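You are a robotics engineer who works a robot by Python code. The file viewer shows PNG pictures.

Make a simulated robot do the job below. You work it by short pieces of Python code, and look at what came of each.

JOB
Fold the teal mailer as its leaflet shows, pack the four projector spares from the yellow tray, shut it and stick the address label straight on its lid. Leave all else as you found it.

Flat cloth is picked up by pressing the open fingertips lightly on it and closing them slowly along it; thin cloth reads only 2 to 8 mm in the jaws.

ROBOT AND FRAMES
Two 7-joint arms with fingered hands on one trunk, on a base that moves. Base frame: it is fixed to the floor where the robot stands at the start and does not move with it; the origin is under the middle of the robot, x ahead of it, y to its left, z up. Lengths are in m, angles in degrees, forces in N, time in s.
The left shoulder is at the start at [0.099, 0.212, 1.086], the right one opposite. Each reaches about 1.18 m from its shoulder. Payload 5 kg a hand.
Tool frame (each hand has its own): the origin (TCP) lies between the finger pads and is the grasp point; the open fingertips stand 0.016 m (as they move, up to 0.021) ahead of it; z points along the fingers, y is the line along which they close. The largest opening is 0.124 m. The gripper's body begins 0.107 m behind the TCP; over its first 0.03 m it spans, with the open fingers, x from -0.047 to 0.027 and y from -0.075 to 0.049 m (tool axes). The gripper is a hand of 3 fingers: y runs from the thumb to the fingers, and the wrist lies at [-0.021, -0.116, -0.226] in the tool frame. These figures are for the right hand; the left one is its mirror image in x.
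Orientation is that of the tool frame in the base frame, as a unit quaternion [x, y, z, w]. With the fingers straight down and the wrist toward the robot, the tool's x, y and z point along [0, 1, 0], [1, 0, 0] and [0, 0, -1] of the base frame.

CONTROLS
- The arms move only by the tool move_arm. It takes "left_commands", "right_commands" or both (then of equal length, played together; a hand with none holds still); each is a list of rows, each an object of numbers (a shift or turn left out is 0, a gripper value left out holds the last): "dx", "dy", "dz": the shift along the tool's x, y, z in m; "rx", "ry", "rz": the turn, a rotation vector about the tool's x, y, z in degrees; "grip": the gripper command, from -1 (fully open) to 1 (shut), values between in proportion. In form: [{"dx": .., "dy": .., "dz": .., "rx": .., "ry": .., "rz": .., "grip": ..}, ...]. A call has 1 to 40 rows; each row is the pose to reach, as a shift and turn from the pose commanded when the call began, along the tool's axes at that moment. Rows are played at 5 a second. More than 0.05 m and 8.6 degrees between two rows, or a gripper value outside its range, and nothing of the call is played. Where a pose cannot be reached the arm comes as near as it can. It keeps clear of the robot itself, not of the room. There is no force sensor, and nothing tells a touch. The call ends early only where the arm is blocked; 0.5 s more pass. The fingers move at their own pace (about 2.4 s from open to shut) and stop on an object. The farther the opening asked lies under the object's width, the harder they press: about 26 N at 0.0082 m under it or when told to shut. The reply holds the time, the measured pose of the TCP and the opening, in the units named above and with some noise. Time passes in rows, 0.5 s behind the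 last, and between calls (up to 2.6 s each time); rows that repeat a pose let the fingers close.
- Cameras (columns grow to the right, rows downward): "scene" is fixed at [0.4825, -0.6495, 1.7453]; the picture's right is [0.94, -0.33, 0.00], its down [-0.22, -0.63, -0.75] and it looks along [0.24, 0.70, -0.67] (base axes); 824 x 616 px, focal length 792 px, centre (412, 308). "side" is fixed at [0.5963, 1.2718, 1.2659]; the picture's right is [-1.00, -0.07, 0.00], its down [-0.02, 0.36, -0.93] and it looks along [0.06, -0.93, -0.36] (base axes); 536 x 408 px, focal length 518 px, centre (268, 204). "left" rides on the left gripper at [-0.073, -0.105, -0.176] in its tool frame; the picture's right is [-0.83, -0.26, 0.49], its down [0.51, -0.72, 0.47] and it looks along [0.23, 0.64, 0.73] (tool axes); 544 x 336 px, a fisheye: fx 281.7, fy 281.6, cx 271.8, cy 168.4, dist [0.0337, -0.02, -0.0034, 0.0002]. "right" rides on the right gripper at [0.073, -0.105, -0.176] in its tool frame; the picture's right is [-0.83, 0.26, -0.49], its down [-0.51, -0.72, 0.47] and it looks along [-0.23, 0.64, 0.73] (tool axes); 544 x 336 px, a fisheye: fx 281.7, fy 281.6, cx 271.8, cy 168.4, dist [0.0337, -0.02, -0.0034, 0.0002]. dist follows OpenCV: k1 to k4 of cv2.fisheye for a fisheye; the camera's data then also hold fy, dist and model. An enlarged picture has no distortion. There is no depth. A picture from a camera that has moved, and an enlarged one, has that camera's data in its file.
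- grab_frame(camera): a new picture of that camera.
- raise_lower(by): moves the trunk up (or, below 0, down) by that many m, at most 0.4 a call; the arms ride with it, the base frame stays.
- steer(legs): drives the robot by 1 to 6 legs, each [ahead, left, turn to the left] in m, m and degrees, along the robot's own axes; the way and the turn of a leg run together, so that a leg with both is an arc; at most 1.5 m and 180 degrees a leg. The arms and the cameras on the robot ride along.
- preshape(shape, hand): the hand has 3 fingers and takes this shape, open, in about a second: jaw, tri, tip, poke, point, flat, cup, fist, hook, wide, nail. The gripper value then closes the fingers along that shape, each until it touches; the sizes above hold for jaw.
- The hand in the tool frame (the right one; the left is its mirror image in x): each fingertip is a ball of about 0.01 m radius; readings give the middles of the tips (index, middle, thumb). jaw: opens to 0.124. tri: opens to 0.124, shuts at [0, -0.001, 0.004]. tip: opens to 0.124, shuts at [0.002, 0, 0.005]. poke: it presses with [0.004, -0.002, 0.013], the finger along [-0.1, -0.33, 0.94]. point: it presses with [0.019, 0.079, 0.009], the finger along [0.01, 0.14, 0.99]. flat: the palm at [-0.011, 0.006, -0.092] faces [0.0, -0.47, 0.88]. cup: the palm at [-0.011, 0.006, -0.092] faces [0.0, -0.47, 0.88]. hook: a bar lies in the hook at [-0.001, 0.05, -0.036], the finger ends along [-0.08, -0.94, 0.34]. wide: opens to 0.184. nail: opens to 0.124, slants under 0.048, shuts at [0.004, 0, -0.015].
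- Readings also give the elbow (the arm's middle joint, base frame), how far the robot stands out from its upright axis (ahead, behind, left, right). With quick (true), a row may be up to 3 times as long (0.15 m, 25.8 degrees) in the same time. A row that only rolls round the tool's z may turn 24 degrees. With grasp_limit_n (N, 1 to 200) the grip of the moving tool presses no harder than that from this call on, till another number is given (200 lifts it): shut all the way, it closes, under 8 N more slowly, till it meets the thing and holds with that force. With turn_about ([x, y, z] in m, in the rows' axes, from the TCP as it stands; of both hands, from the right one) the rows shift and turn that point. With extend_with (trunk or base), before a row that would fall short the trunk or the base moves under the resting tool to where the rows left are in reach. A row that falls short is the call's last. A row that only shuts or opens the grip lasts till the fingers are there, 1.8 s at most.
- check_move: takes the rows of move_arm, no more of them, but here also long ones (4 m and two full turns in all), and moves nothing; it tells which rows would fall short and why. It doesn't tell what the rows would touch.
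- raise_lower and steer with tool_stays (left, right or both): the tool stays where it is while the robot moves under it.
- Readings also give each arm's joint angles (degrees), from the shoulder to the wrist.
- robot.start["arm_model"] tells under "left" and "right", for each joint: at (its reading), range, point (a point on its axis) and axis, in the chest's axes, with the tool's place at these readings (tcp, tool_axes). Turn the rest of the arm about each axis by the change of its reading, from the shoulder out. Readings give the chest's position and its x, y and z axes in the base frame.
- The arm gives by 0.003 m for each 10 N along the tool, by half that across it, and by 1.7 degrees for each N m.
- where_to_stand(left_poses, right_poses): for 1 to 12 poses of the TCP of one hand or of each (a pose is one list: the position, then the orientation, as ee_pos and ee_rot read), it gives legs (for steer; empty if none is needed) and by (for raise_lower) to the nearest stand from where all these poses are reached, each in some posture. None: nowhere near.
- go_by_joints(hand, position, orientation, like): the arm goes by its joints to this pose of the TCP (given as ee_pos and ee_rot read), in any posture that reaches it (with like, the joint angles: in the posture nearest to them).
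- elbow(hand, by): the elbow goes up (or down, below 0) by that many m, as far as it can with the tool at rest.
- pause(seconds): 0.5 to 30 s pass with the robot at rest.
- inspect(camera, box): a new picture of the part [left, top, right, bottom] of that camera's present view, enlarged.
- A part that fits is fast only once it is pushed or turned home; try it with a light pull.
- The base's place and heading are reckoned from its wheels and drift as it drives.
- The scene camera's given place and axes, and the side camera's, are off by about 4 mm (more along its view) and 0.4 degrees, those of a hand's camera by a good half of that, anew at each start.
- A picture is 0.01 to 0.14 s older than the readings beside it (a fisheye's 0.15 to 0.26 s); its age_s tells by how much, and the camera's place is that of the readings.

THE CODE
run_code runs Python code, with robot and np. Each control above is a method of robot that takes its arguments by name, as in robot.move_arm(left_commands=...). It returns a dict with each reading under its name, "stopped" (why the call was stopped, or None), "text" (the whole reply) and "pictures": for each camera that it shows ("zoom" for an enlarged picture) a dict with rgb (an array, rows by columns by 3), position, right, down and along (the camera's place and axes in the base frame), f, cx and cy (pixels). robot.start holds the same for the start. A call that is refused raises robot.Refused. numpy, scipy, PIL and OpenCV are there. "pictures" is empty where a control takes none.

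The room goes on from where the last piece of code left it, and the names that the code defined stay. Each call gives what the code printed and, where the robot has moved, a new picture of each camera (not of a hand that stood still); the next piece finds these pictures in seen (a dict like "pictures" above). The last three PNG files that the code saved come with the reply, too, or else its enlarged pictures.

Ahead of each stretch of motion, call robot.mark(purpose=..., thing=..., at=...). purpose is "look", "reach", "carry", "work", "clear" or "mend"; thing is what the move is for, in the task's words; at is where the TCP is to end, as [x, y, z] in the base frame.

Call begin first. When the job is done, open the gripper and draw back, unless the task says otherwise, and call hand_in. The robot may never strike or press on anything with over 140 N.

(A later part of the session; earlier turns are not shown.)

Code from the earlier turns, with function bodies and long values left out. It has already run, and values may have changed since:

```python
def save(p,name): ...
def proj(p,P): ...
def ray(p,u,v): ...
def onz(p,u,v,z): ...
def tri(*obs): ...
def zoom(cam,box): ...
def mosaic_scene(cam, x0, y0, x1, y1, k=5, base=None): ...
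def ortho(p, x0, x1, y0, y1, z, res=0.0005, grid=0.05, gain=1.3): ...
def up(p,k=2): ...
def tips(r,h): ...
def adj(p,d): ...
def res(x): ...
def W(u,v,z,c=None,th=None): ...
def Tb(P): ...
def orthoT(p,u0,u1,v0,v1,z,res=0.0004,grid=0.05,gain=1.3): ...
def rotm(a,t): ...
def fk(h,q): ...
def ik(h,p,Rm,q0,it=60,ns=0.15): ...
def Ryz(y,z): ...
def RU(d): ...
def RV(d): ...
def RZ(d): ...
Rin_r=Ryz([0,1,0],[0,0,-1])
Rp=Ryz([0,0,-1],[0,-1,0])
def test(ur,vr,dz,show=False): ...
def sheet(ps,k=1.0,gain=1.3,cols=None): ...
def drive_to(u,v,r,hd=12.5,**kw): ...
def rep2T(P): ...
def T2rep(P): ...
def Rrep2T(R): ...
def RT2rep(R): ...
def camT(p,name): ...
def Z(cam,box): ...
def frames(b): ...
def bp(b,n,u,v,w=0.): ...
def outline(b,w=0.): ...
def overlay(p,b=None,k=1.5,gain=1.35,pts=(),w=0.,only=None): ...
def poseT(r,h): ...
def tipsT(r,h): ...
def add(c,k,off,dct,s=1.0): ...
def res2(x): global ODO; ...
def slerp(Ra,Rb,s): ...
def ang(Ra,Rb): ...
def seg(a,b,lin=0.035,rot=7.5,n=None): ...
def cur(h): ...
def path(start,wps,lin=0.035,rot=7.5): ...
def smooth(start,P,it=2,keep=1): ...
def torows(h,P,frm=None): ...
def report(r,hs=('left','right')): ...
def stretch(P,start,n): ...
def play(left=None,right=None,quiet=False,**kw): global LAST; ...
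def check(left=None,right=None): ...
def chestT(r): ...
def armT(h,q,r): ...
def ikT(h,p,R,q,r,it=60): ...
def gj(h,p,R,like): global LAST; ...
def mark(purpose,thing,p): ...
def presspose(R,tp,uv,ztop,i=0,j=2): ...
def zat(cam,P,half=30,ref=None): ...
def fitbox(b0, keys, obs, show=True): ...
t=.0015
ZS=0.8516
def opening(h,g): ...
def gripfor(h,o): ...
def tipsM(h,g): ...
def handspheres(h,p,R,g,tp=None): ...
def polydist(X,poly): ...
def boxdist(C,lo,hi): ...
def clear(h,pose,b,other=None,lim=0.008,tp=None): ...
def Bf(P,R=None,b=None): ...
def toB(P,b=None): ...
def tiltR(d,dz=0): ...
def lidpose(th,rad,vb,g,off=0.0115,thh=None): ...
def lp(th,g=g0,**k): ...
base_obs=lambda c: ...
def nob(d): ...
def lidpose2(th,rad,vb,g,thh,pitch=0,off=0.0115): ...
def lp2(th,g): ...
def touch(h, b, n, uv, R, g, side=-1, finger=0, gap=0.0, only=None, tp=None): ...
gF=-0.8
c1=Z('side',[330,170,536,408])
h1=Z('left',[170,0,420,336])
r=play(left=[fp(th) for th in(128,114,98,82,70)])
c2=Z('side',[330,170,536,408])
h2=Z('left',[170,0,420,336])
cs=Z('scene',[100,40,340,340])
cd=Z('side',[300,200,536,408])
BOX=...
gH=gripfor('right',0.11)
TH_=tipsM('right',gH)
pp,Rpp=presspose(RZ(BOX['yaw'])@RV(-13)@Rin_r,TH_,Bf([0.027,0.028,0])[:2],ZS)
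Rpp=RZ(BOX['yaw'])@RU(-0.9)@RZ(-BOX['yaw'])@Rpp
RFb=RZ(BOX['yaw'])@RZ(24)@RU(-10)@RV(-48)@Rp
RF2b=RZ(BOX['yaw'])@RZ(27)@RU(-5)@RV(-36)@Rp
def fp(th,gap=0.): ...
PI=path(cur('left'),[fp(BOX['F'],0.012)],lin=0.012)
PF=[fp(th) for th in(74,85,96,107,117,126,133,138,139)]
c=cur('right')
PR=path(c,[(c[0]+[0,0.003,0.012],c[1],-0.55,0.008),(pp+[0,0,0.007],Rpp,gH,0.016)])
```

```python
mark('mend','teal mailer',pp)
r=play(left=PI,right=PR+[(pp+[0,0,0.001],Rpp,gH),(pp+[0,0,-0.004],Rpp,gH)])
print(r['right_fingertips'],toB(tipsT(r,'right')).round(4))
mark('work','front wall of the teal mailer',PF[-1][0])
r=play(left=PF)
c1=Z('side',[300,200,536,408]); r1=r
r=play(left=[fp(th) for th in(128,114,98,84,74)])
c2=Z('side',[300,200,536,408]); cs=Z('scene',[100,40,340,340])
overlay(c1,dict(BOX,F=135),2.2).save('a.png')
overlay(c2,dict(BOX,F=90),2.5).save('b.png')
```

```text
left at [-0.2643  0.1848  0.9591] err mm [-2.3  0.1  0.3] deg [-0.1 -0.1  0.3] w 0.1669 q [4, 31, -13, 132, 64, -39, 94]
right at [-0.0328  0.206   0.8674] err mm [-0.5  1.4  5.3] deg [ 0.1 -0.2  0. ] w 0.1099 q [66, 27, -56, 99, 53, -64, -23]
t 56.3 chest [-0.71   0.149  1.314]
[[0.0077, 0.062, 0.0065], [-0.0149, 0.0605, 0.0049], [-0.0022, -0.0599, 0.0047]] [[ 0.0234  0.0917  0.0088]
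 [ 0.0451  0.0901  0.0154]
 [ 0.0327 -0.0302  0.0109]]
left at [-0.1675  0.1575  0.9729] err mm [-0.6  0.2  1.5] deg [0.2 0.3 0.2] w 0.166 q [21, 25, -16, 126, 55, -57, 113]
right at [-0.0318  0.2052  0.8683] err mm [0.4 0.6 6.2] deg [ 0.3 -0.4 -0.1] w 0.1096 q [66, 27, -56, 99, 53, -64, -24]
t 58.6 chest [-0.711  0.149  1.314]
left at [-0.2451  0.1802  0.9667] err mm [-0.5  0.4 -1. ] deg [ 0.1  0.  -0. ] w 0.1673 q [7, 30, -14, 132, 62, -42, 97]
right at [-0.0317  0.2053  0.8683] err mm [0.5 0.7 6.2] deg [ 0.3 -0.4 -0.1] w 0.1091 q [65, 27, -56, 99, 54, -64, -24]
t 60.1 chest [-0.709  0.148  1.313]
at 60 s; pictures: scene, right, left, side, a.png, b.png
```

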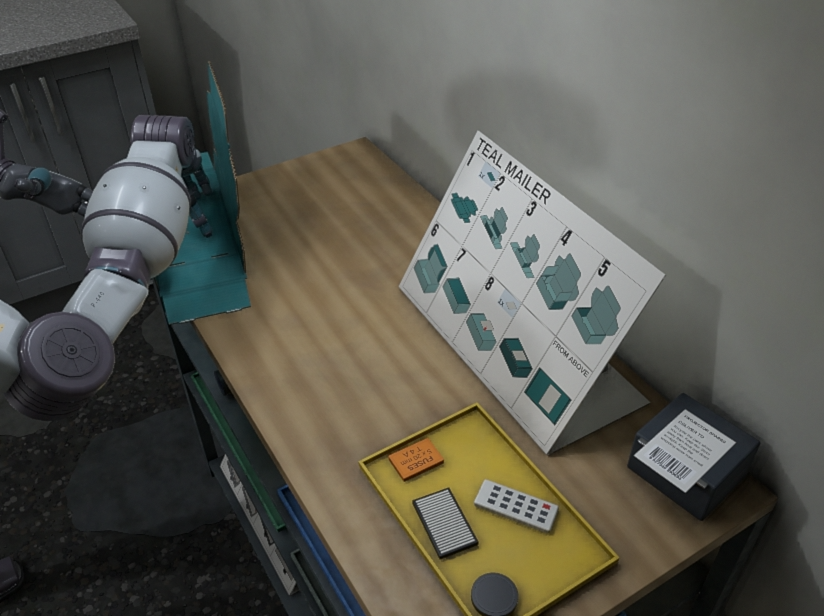

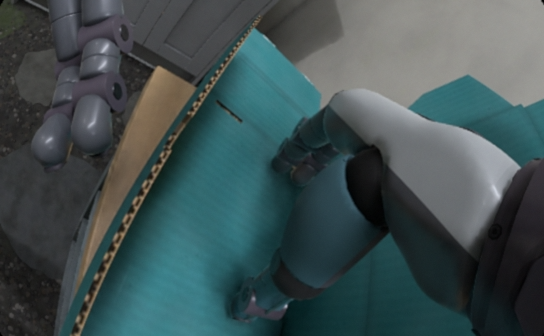

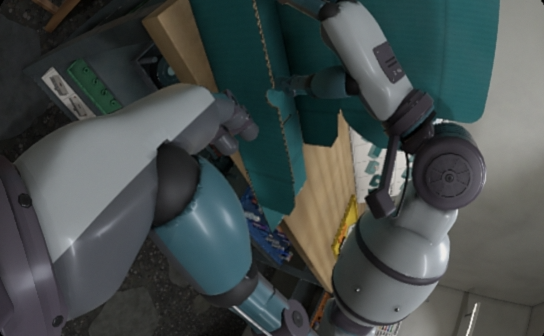

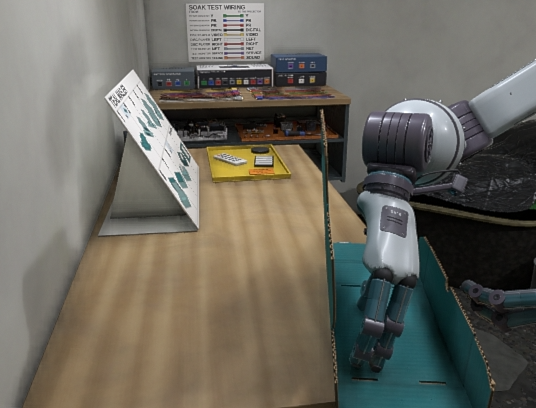

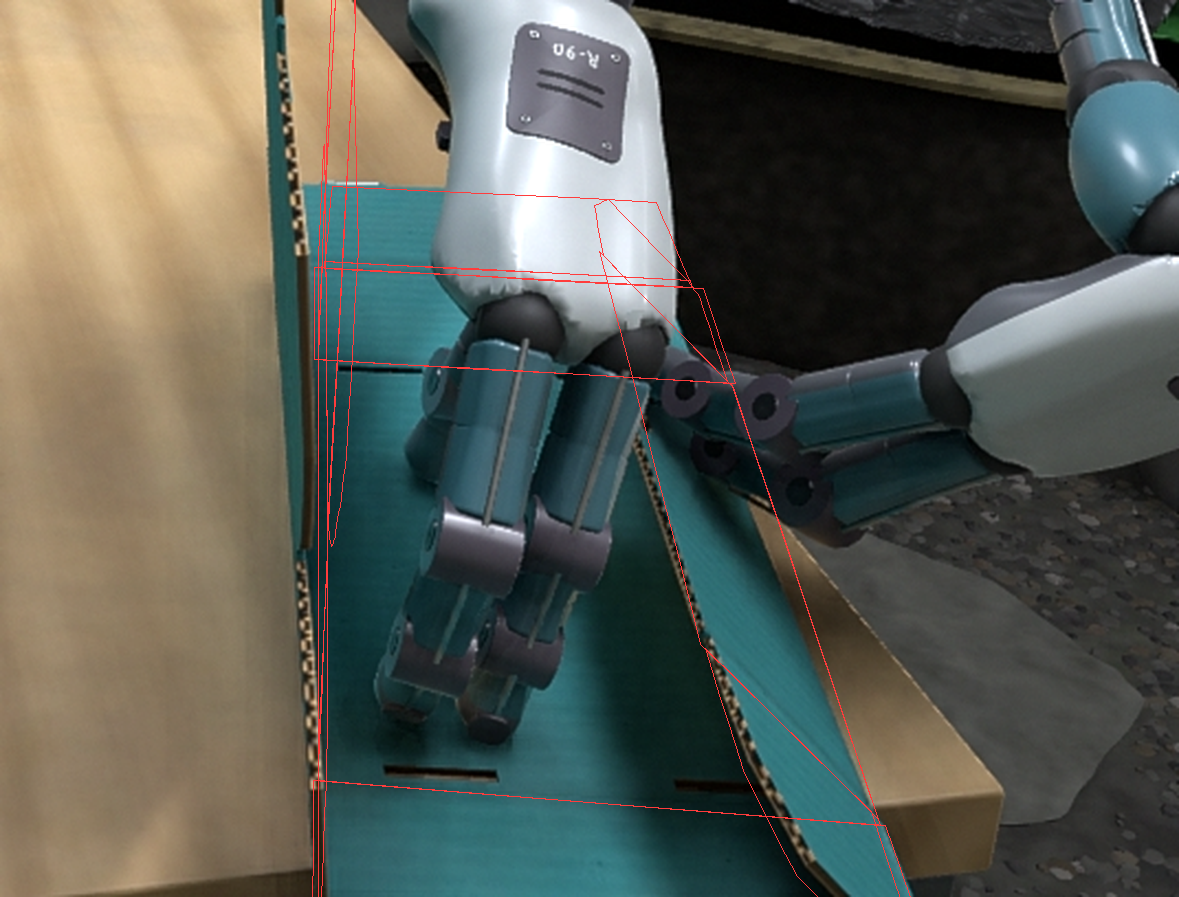

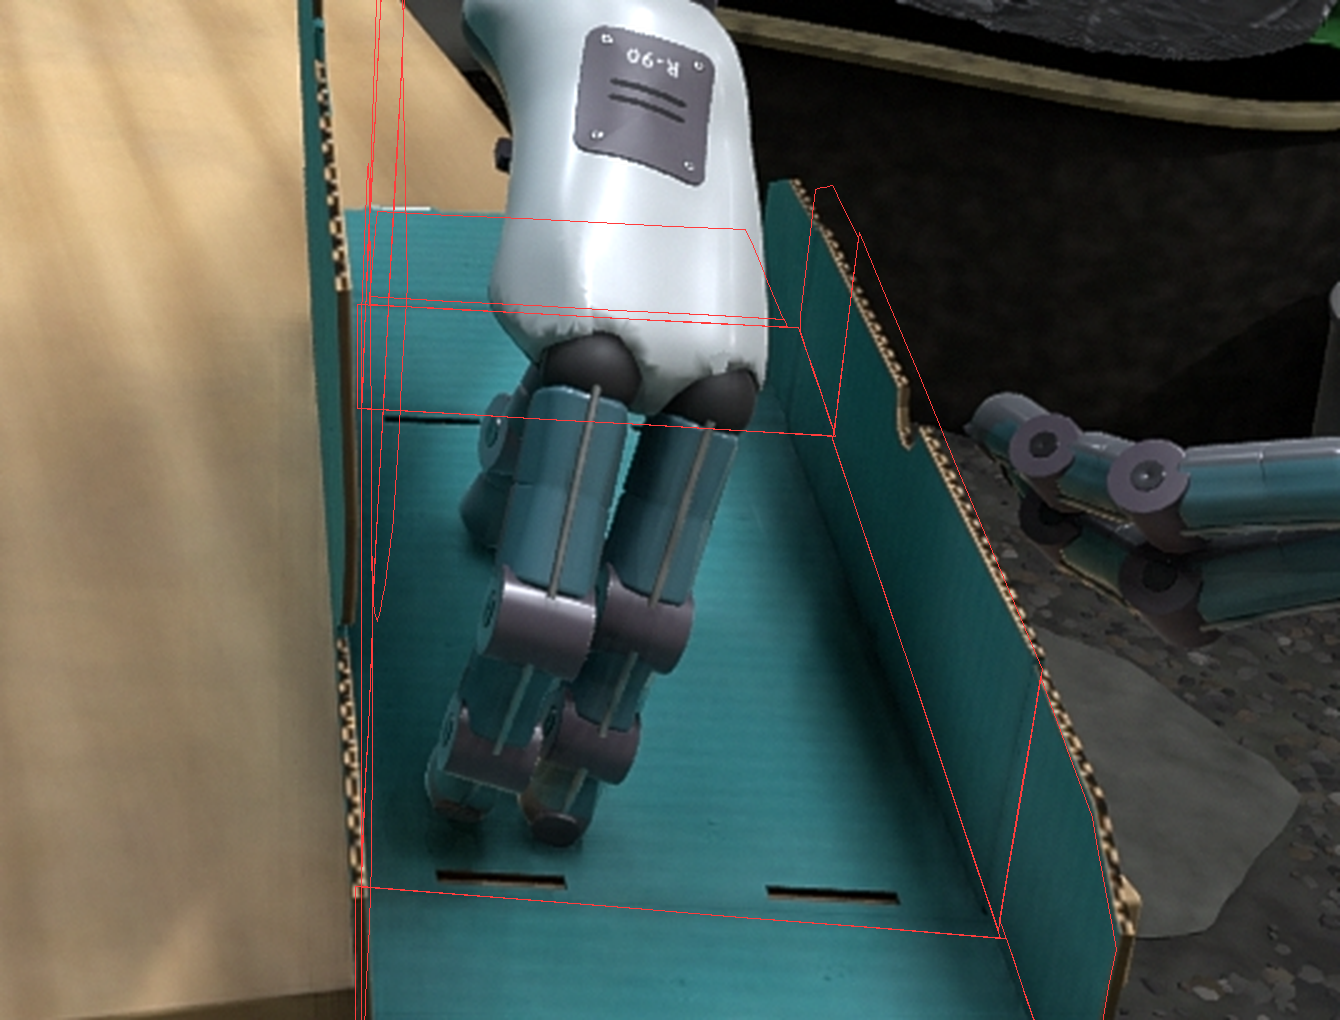

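```python
cs2=Z('scene',[130,230,290,350]); cs3=Z('scene',[150,50,330,230]); hl=Z('left',[190,0,400,230])
sheet([overlay(cs2,None,1.1),overlay(cs3,None,1.1)]).save('a.png'); overlay(hl,None,2).save('b.png')
```

```text
at 60 s; pictures: a.png, b.png
```

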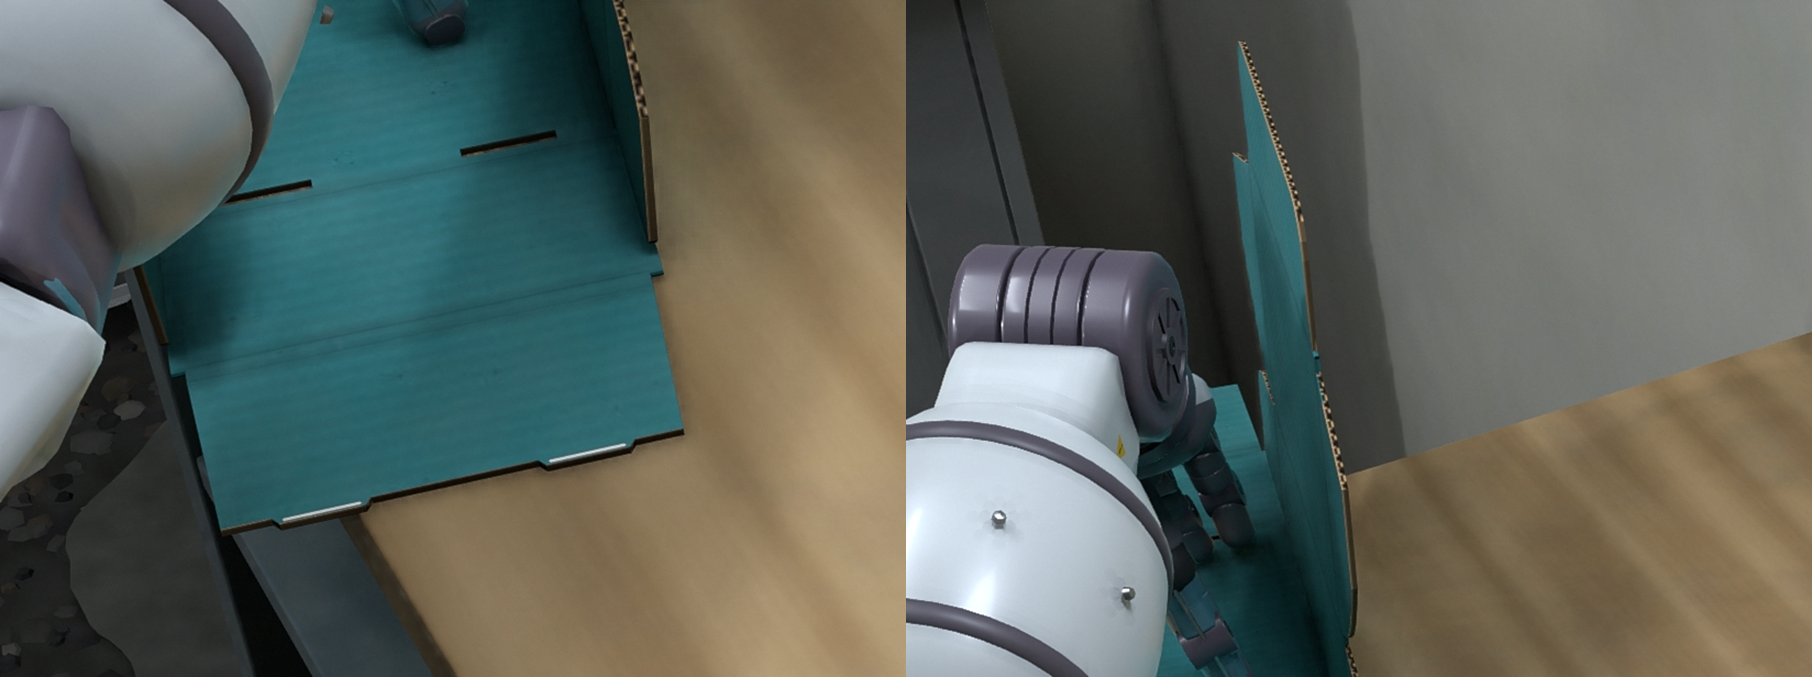

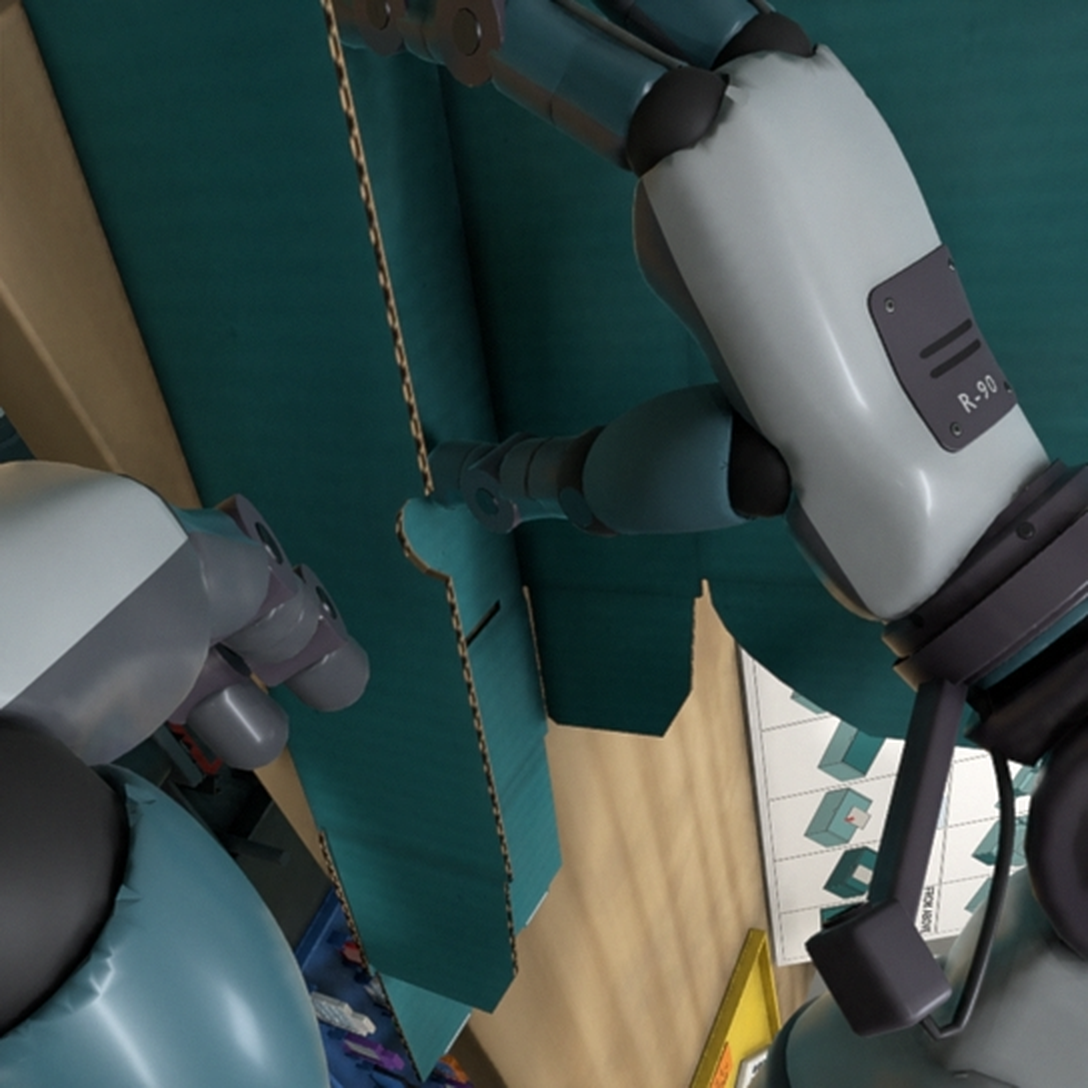

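```python
BOX=fitbox(dict(BOX,F=86),['u','v','yaw','F','B','lid'],[(cs2,1.1,'Ir',(.0682,-.2662,t),(683,429)),(cs2,1.1,'Ir',(-.0682,-.2662,t),(221,530)),(cs3,1.1,'Il',(.0682,.2662,t),(1238-906,384)),
 (c2,2.5,'F',(-.147,.113,0),(1039,660)),(c2,2.5,'Fl',(-.1295,.183,0),(1127,932)),(c2,2.5,'Fr',(-.1422,-.158,0),(795,180)),(c2,2.5,'F',(-.0742,.113,t),(984,911)),
 (cs2,1.1,'Br',(.1295,-.183,0),(646,117)),(cs3,1.1,'lid',(.292,-.1045,0),(1316-906,356)),(cs3,1.1,'Dr',(.263,-.169,0),(1346-906,490)),(cs3,1.1,'Bl',(.1295,.183,0),(1263-906,372)),(c2,2.5,'Bl',(.1295,.183,0),(359,895))])
print([np.round(bp(BOX,*a),3) for a in[('Ir',-.068,-.266),('Sr',-.075,-.189),('base',-.074,-.115),('Il',.068,.266),('Il',-.068,.266),('Sl',.075,.189),('base',.074,.115)]])
```

```text
{'u': -0.0626, 'v': 0.1834, 'yaw': -12.9443, 'F': 87.908, 'B': 84.559, 'lid': 1.4669} res mm [-0.1  0.1 -0.   0.2 -0.1  0.6  0.6 -0.2  0.4  0.9 -1.  -0.4 -0.8  1.6
  0.1  1.1  0.3  1.9 -0.   0.8 -0.7 -0.9 -0.6  1. ]
[array([-0.188, -0.061,  0.851]), array([-0.178,  0.016,  0.851]), array([-0.16 ,  0.088,  0.851]), array([0.063, 0.427, 0.851]), array([-0.069,  0.458,  0.851]), array([0.053, 0.351, 0.851]), array([0.035, 0.279, 0.851])]
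at 60 s; pictures: none, as the robot has not moved
```

```python
def earpose(h,phi,o=None,vout=0.,rho=0.052,hh=0.031,pitch=28,du=0.):
    s=1 if h=='left' else -1; f=np.radians(phi)
    uu=0.0742-rho*np.sin(f)+0.012*np.cos(f); vv=0.1128+rho*np.cos(f)+0.012*np.sin(f)+vout
    g=gripfor(h,2*uu-0.019 if o is None else o); R=Ryz([1,0,0],[0,-s*np.cos(np.radians(pitch)),-np.sin(np.radians(pitch))])
    tp=tipsM(h,g)@R.T; m=(tp[0]+tp[2])/2
    p,R=Bf(np.array([du,s*vv,hh+0.004])-m*[0,1,1],R); return (p,R,g)
PHI=[0,5,10,15,20,26,32,38,45,53,62,73,86,99,111,122,131,138,141]
EAR={h:[earpose(h,f) for f in PHI] for h in('left','right')}
for i,f in enumerate(PHI):
    if i%3==0:
        b=dict(BOX,F=90,B=90,Fl=f,Fr=f,Bl=f,Br=f); print(f,clear('left',EAR['left'][i],b,lim=0.006),clear('right',EAR['right'][i],b,lim=0.006))
pre={h:earpose(h,0,o=0.184,vout=0.05) for h in EAR}; at={h:earpose(h,0,o=0.184) for h in EAR}
c=cur('right')
WR=[(c[0]+[-0.004,-0.003,0.03],c[1],c[2],0.015),(Bf([-0.015,-0.03,0.125]),slerp(c[1],pre['right'][1],0.12),c[2]),(Bf([-0.02,-0.215,0.125]),slerp(c[1],pre['right'][1],0.72),-0.7),(pre['right'][0]+[0,0,0.015],pre['right'][1],-1.),at['right']+(0.017,)]
PR=smooth(c,path(c,WR),it=1)
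c=cur('left')
WL=[(Bf([-0.17,0.13,0.135]),slerp(c[1],pre['left'][1],0.3),-0.85),(Bf([-0.05,0.235,0.115]),slerp(c[1],pre['left'][1],0.8),-1.),(pre['left'][0]+[0,0,0.015],pre['left'][1],-1.),at['left']+(0.017,)]
PLft=smooth(c,path(c,WL),it=1)
print(len(PR),len(PLft)); n=max(len(PR),len(PLft)); PR=stretch(PR,cur('right'),n); PLft=stretch(PLft,cur('left'),n)
for a,b_ in zip(PLft,PR): print(clear('left',a,BOX,b_,lim=0.01),clear('right',b_,BOX,lim=0.01))
check(left=PLft+EAR['left'][::2],right=PR+EAR['right'][::2])
```

```text
0 {'thumb-Fl': -9, 'thumbtip-Fl': 0, 'indextip-Bl': 0, 'middletip-Bl': 0, 'index-Bl': 1} {'thumb-Fr': -9, 'thumbtip-Fr': 0, 'indextip-Br': 0, 'middletip-Br': 0, 'index-Br': 1}
15 {'thumb-Fl': 0, 'thumbtip-Fl': 1, 'indextip-Bl': -1, 'middletip-Bl': 2, 'middletip-Sl': 5} {'thumb-Fr': 0, 'thumbtip-Fr': 1, 'indextip-Br': -1, 'middletip-Br': 2, 'middletip-Sr': 5}
32 {'thumbtip-Fl': 1, 'indextip-Bl': -1, 'middletip-Bl': 5, 'middletip-Sl': 5} {'thumbtip-Fr': 1, 'indextip-Br': -1, 'middletip-Br': 5, 'middletip-Sr': 5}
53 {'thumbtip-Fl': 2, 'indextip-Bl': -2, 'middletip-Sl': 5} {'thumbtip-Fr': 2, 'indextip-Br': -2, 'middletip-Sr': 5}
86 {'thumbtip-Fl': 2, 'indextip-Bl': -2, 'middletip-Sl': 5} {'thumbtip-Fr': 2, 'indextip-Br': -2, 'middletip-Sr': 5}
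122 {'middletip-base': 5, 'thumbtip-Fl': 1, 'indextip-Bl': -1, 'index-Bl': 2} {'middletip-base': 5, 'thumbtip-Fr': 1, 'indextip-Br': -1, 'index-Br': 2}
141 {'middletip-base': 5, 'thumbtip-Fl': 1, 'index-B': 2, 'index-Bl': -3, 'indextip-Bl': -1, 'middle-Bl': 4} {'middletip-base': 5, 'thumbtip-Fr': 1, 'index-B': 2, 'index-Br': -3, 'indextip-Br': -1, 'middle-Br': 4}
25 18
{} {'indextip-base': 4, 'thumbtip-base': 5, 'middletip-base': 9, 'indextip-table': 7, 'thumbtip-table': 8}
{} {}
{} {}
{} {}
{'indextip-F': 10} {}
{'indextip-F': 10} {}
{} {}
{'middletip-Fl': 9} {}
{'middletip-Fl': 1, 'middle-Fl': 10} {}
{} {}
{} {}
{} {}
{} {}
{} {}
{} {'middle-Dr': 9}
{} {}
{} {}
{} {}
{} {}
{} {}
{} {}
{} {}
{'thumb-Fl': 9} {}
{'thumb-Fl': 3} {'thumb-Fr': 5}
{'thumb-Fl': -2, 'index-Bl': 6} {'thumb-Fr': -2, 'index-Br': 6, 'middletip-table': 8}
check 35 every row is in reach
left fingertips at the last pose, as now bent (base frame): [[0.571, 0.749, 0.897], [0.572, 0.76, 0.875], [0.385, 0.752, 0.889]]
right fingertips at the last pose, as now bent (base frame): [[0.544, 0.58, 0.889], [0.545, 0.569, 0.869], [0.415, 0.573, 0.881]]
at 60 s; pictures: scene, side
```

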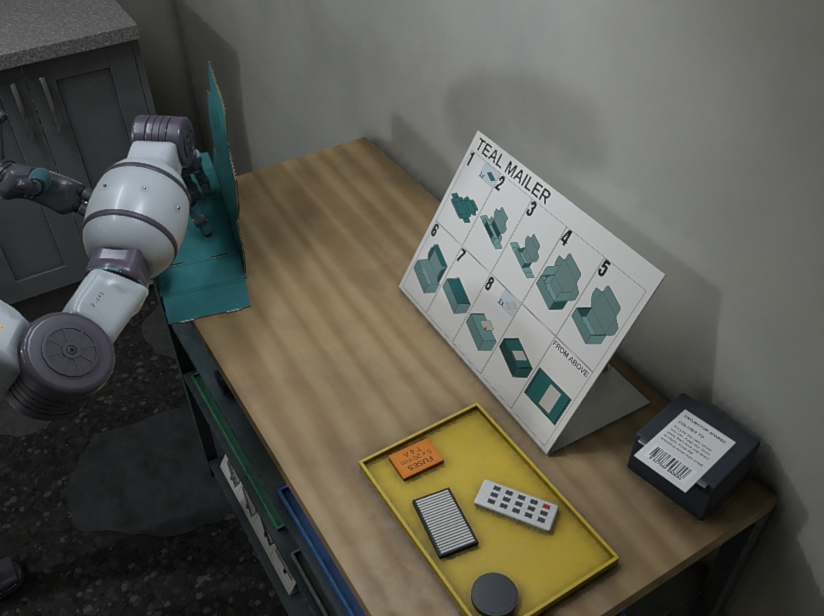

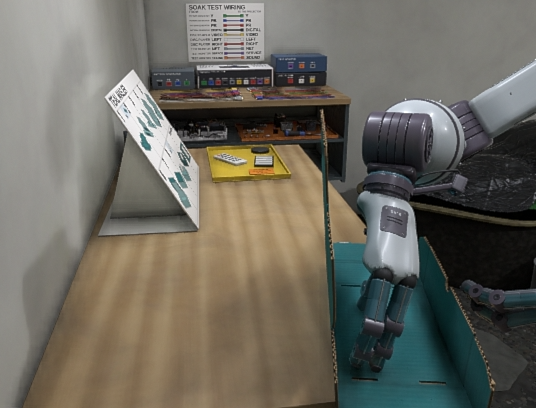

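```python
pre={h:earpose(h,0,o=0.184,vout=0.05,hh=0.036) for h in EAR}; at={h:earpose(h,0,o=0.184,vout=0.012,hh=0.035) for h in EAR}
c=cur('right')
WR=[(c[0]+[-0.004,-0.003,0.03],c[1],c[2],0.015),(Bf([-0.017,-0.03,0.125]),slerp(c[1],pre['right'][1],0.12),c[2]),(Bf([-0.024,-0.215,0.125]),slerp(c[1],pre['right'][1],0.72),-0.7),(pre['right'][0]+[0,0,0.015],pre['right'][1],-1.),at['right']+(0.017,)]
PR=smooth(c,path(c,WR),it=1)
c=cur('left')
WL=[(Bf([-0.175,0.12,0.155]),slerp(c[1],pre['left'][1],0.3),-0.85),(Bf([-0.055,0.245,0.125]),slerp(c[1],pre['left'][1],0.8),-1.),(pre['left'][0]+[0,0,0.015],pre['left'][1],-1.),at['left']+(0.017,)]
PLft=stretch(smooth(c,path(c,WL),it=1),c,len(PR))
print([x for x in[(clear('left',a,BOX,b_,lim=0.007),clear('right',b_,BOX,lim=0.007)) for a,b_ in zip(PLft,PR)] if x!=({},{})])
mark('reach','ears of the teal mailer',at['right'][0])
r=play(left=PLft,right=PR)
def views(b,box_s=[100,40,340,340],box_d=[260,150,536,408],ks=1.7,kd=2.4):
    global cs,cd
    cs=Z('scene',box_s); cd=Z('side',box_d); overlay(cs,b,ks).save('a.png'); overlay(cd,b,kd).save('b.png')
views(BOX)
```

```text
[({}, {'indextip-base': 4, 'thumbtip-base': 5, 'indextip-table': 7}), ({'thumb-Fl': 5}, {'thumb-Fr': 5})]
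left at [-0.0254  0.3431  0.8755] err mm [ 0.9  1.8 -2.3] deg [-0.3  0.4 -0.3] w 0.1837 q [40, 34, -14, 86, 96, -60, 6]
right at [-0.0988  0.0258  0.8789] err mm [0.1 0.2 1.1] deg [-0.1  0.   0.3] w 0.184 q [19, 34, -13, 115, 53, -36, 52]
t 65.3 chest [-0.709  0.148  1.313]
at 65 s; pictures: scene, right, left, side, a.png, b.png
```

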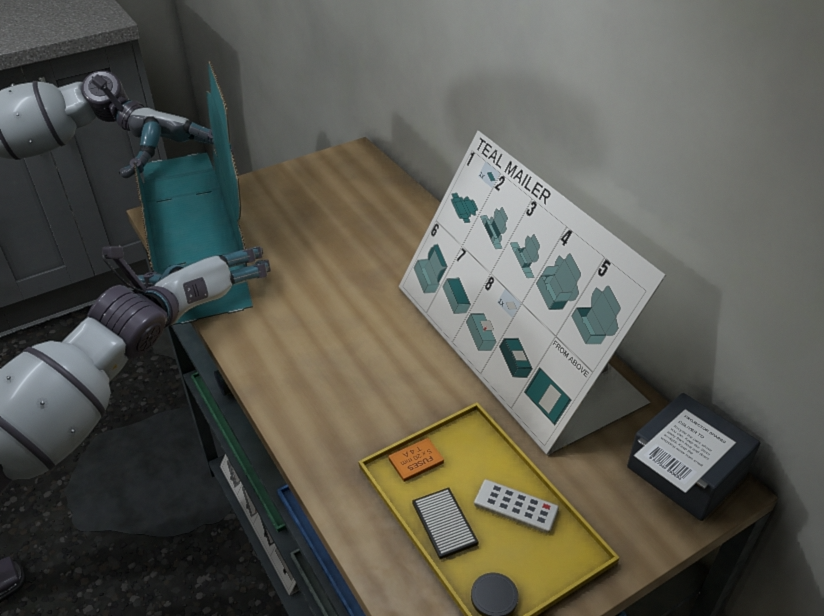

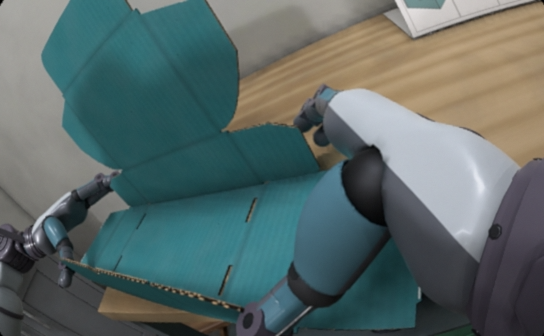

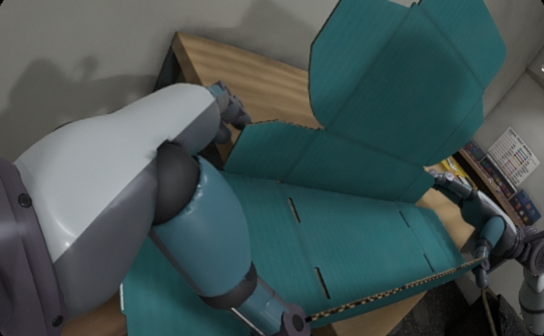

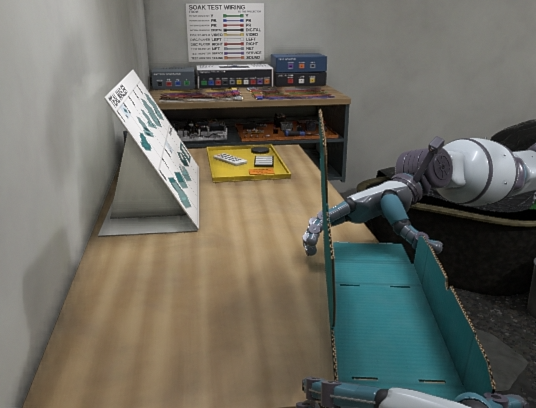

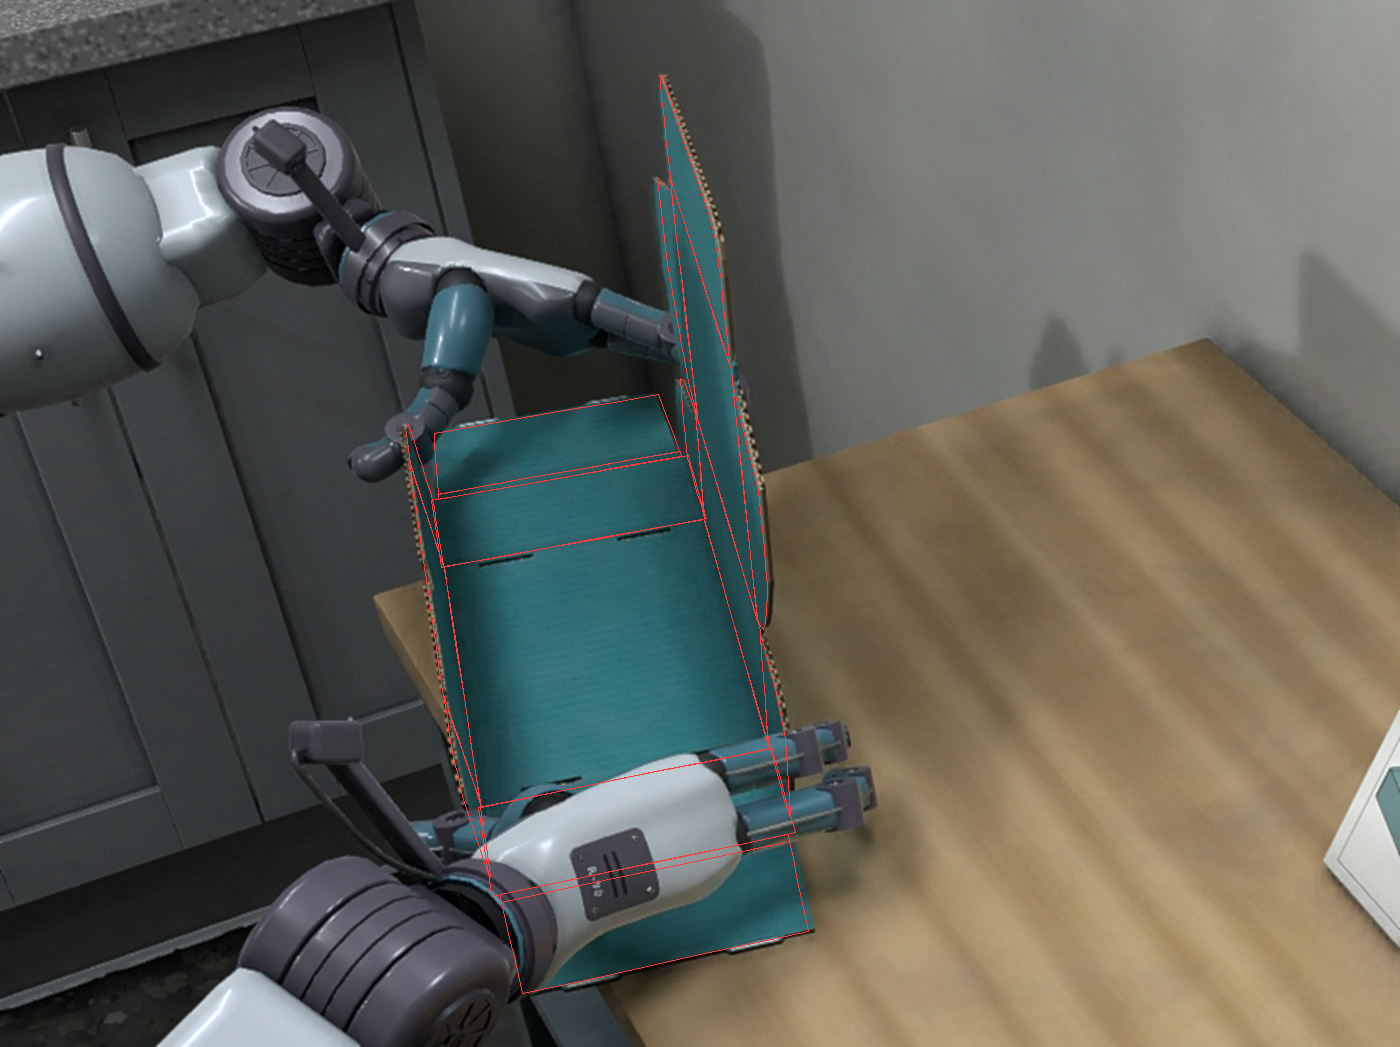

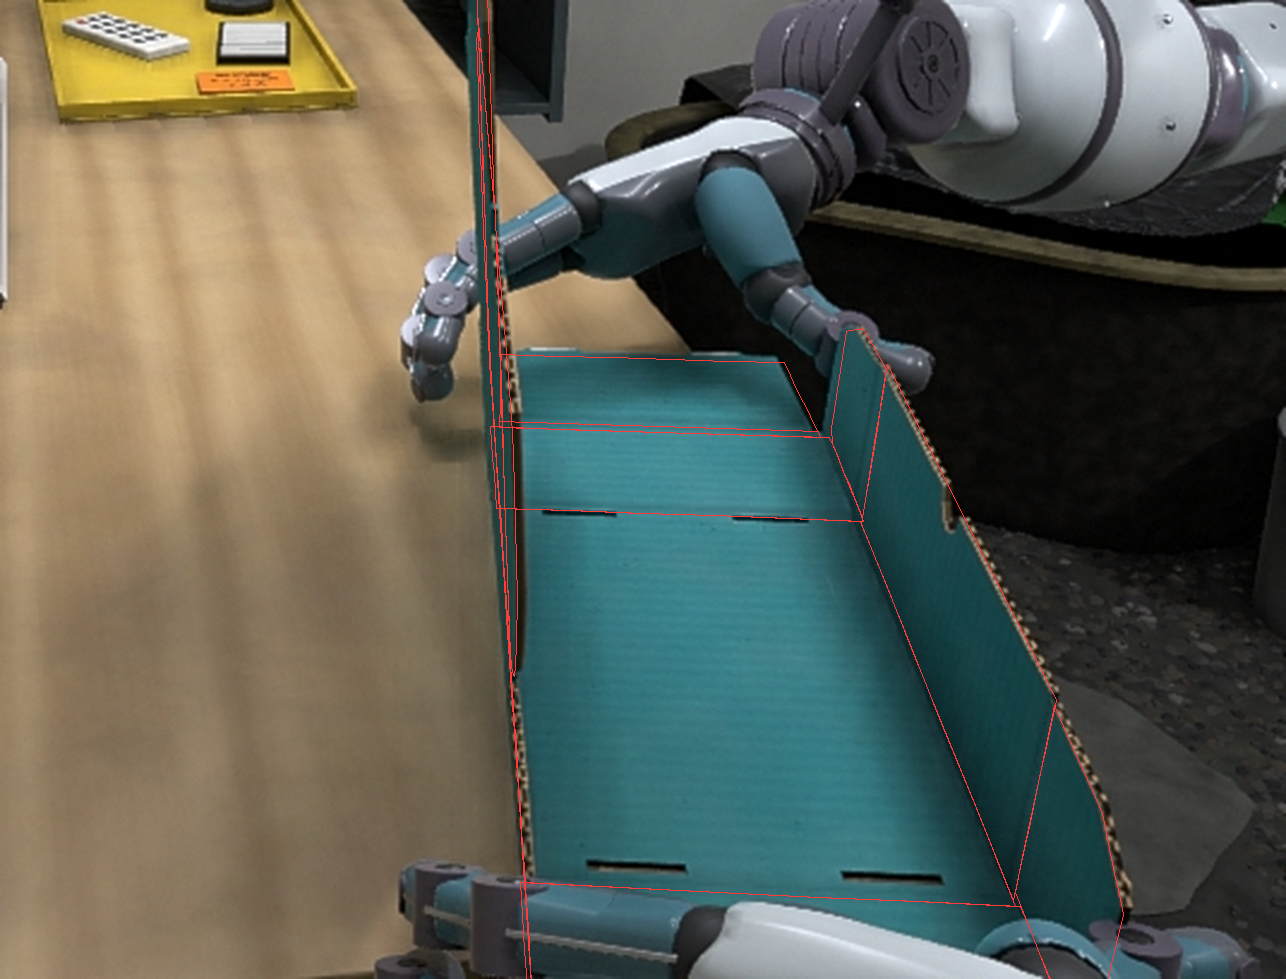

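```python
EAR={h:[earpose(h,0,o=0.174,vout=0.008,hh=0.035),earpose(h,0,o=0.164,vout=0.004,hh=0.035)]+[earpose(h,f,hh=0.035) for f in PHI] for h in('left','right')}
k90=2+PHI.index(86)+1
mark('work','ears of the teal mailer',EAR['right'][-1][0])
r=play(left=EAR['left'][:k90],right=EAR['right'][:k90])
views(dict(BOX,Fl=86,Fr=86,Bl=86,Br=86))
```

```text
left at [-0.0309  0.3147  0.8877] err mm [ 1.6  0.5 -1. ] deg [-0.2  0.4  0.2] w 0.0223 q [39, 33, -16, 90, 93, -58, 10]
right at [-0.094   0.0534  0.8888] err mm [-1.4  0.7  0.1] deg [-0.   0.1  0. ] w 0.0325 q [20, 30, -14, 116, 48, -39, 54]
t 70.8 chest [-0.709  0.148  1.313]
at 71 s; pictures: scene, right, left, side, a.png, b.png
```

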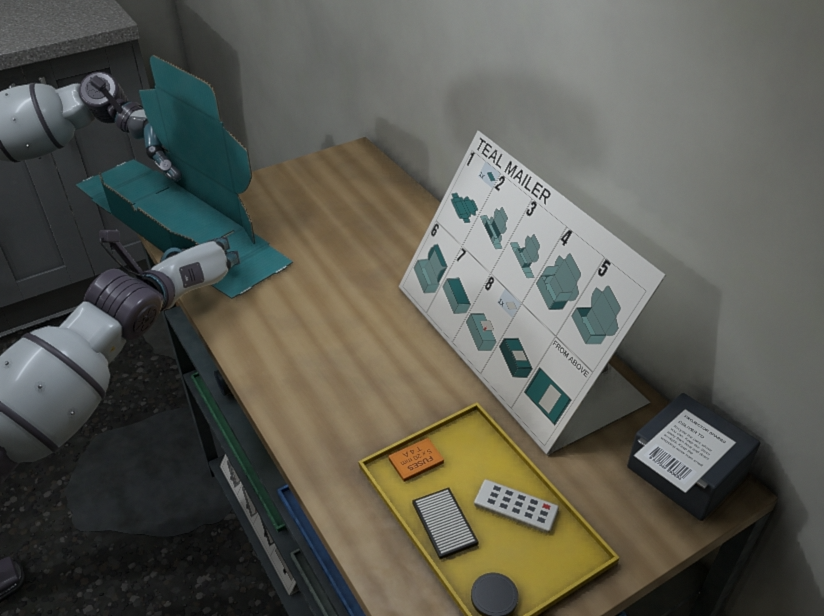

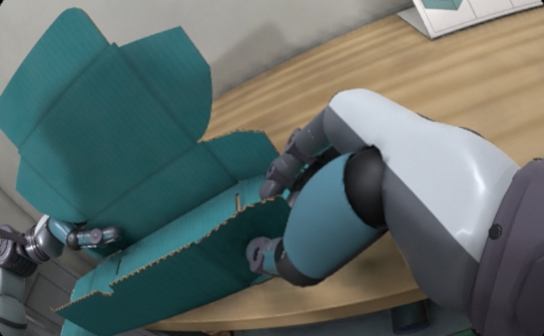

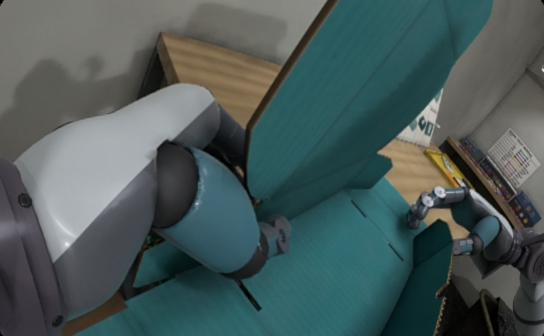

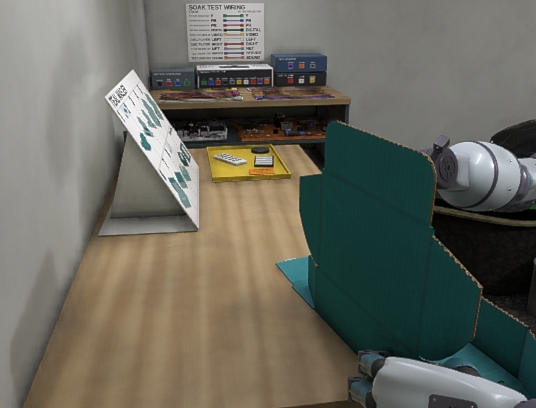

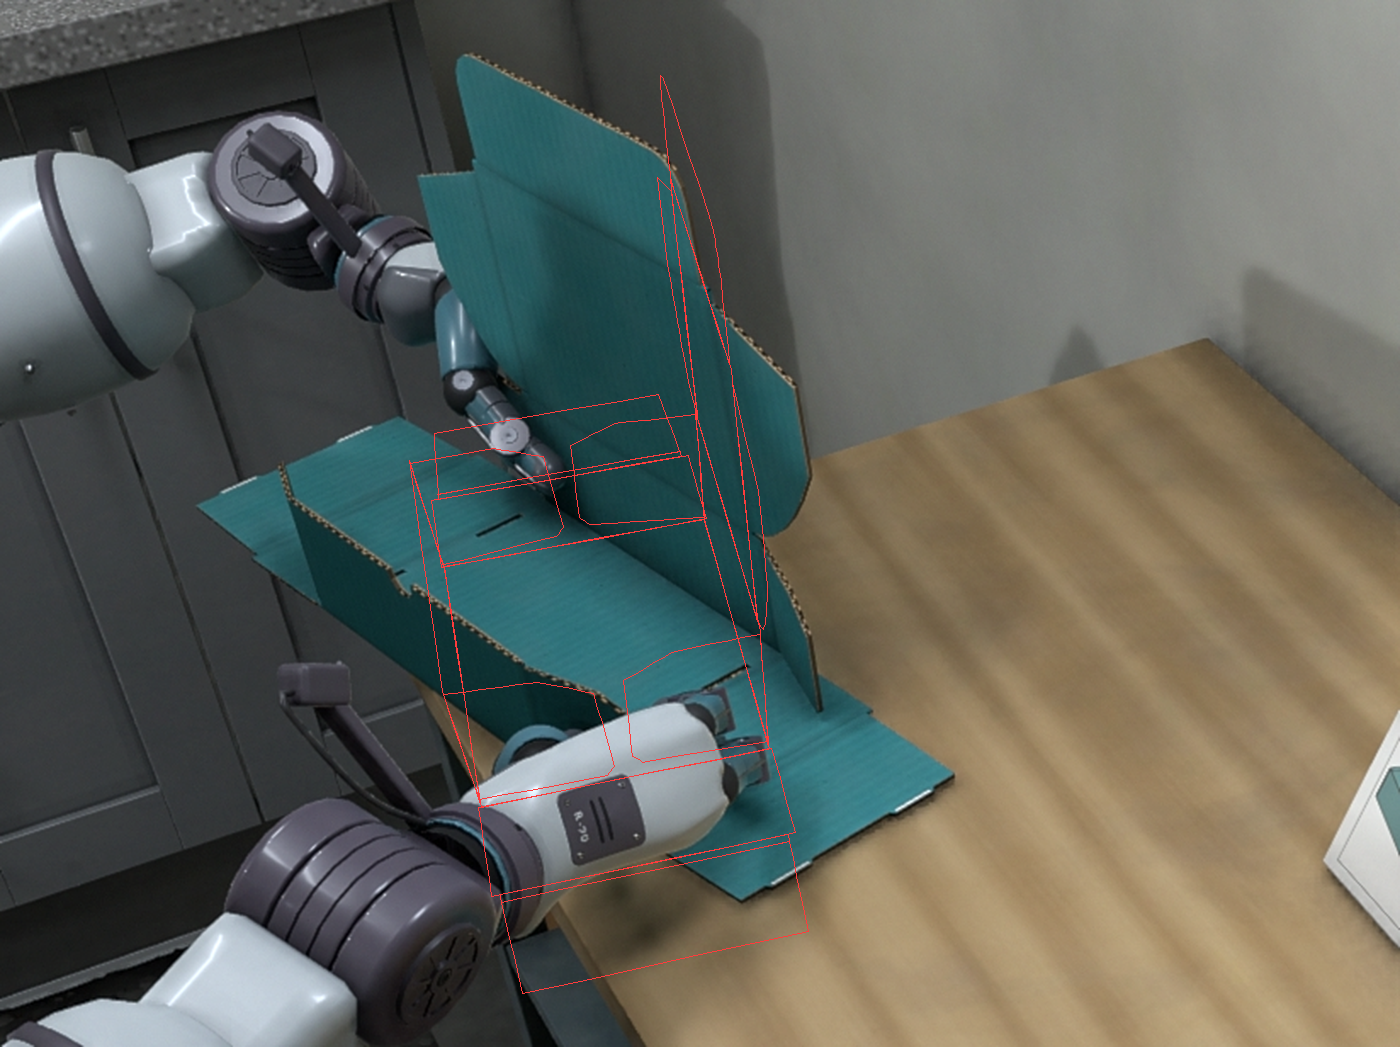

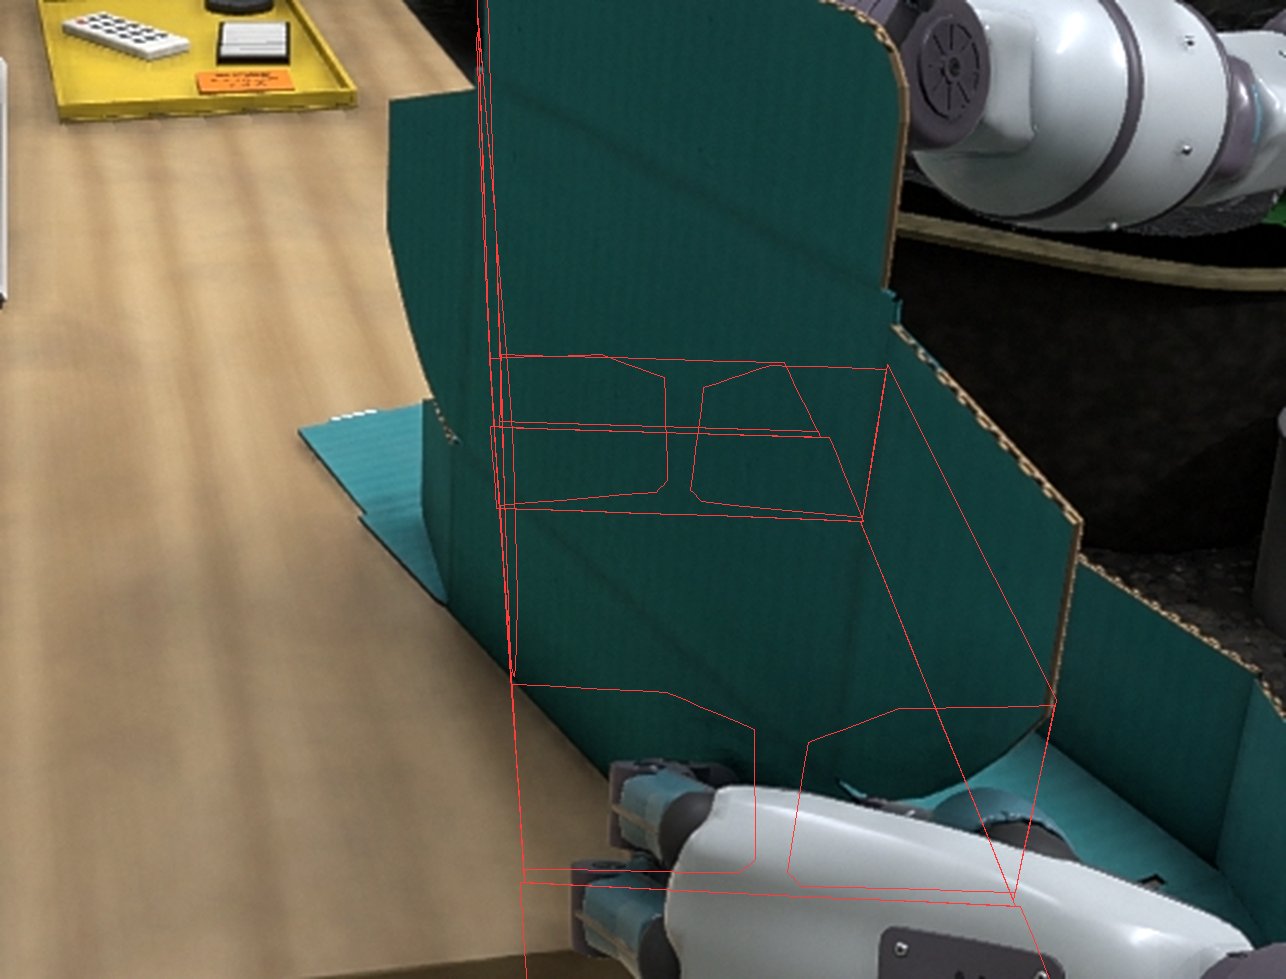

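```python
cs=Z('scene',[60,40,320,320]); hl=Z('left',[200,100,480,336]); hr=Z('right',[60,100,330,336])
sheet([cs],1.9).save('a.png'); sheet([hl,hr],1.7).save('b.png')
print(r['left_fingertips'],r['right_fingertips'])
```

```text
[[-0.0085, 0.0187, 0.0031], [0.0151, 0.0159, 0.0029], [-0.0016, -0.0092, 0.0]] [[0.0093, 0.0269, 0.0053], [-0.0148, 0.0248, 0.0041], [-0.0002, -0.0215, 0.0033]]
at 71 s; pictures: a.png, b.png
```

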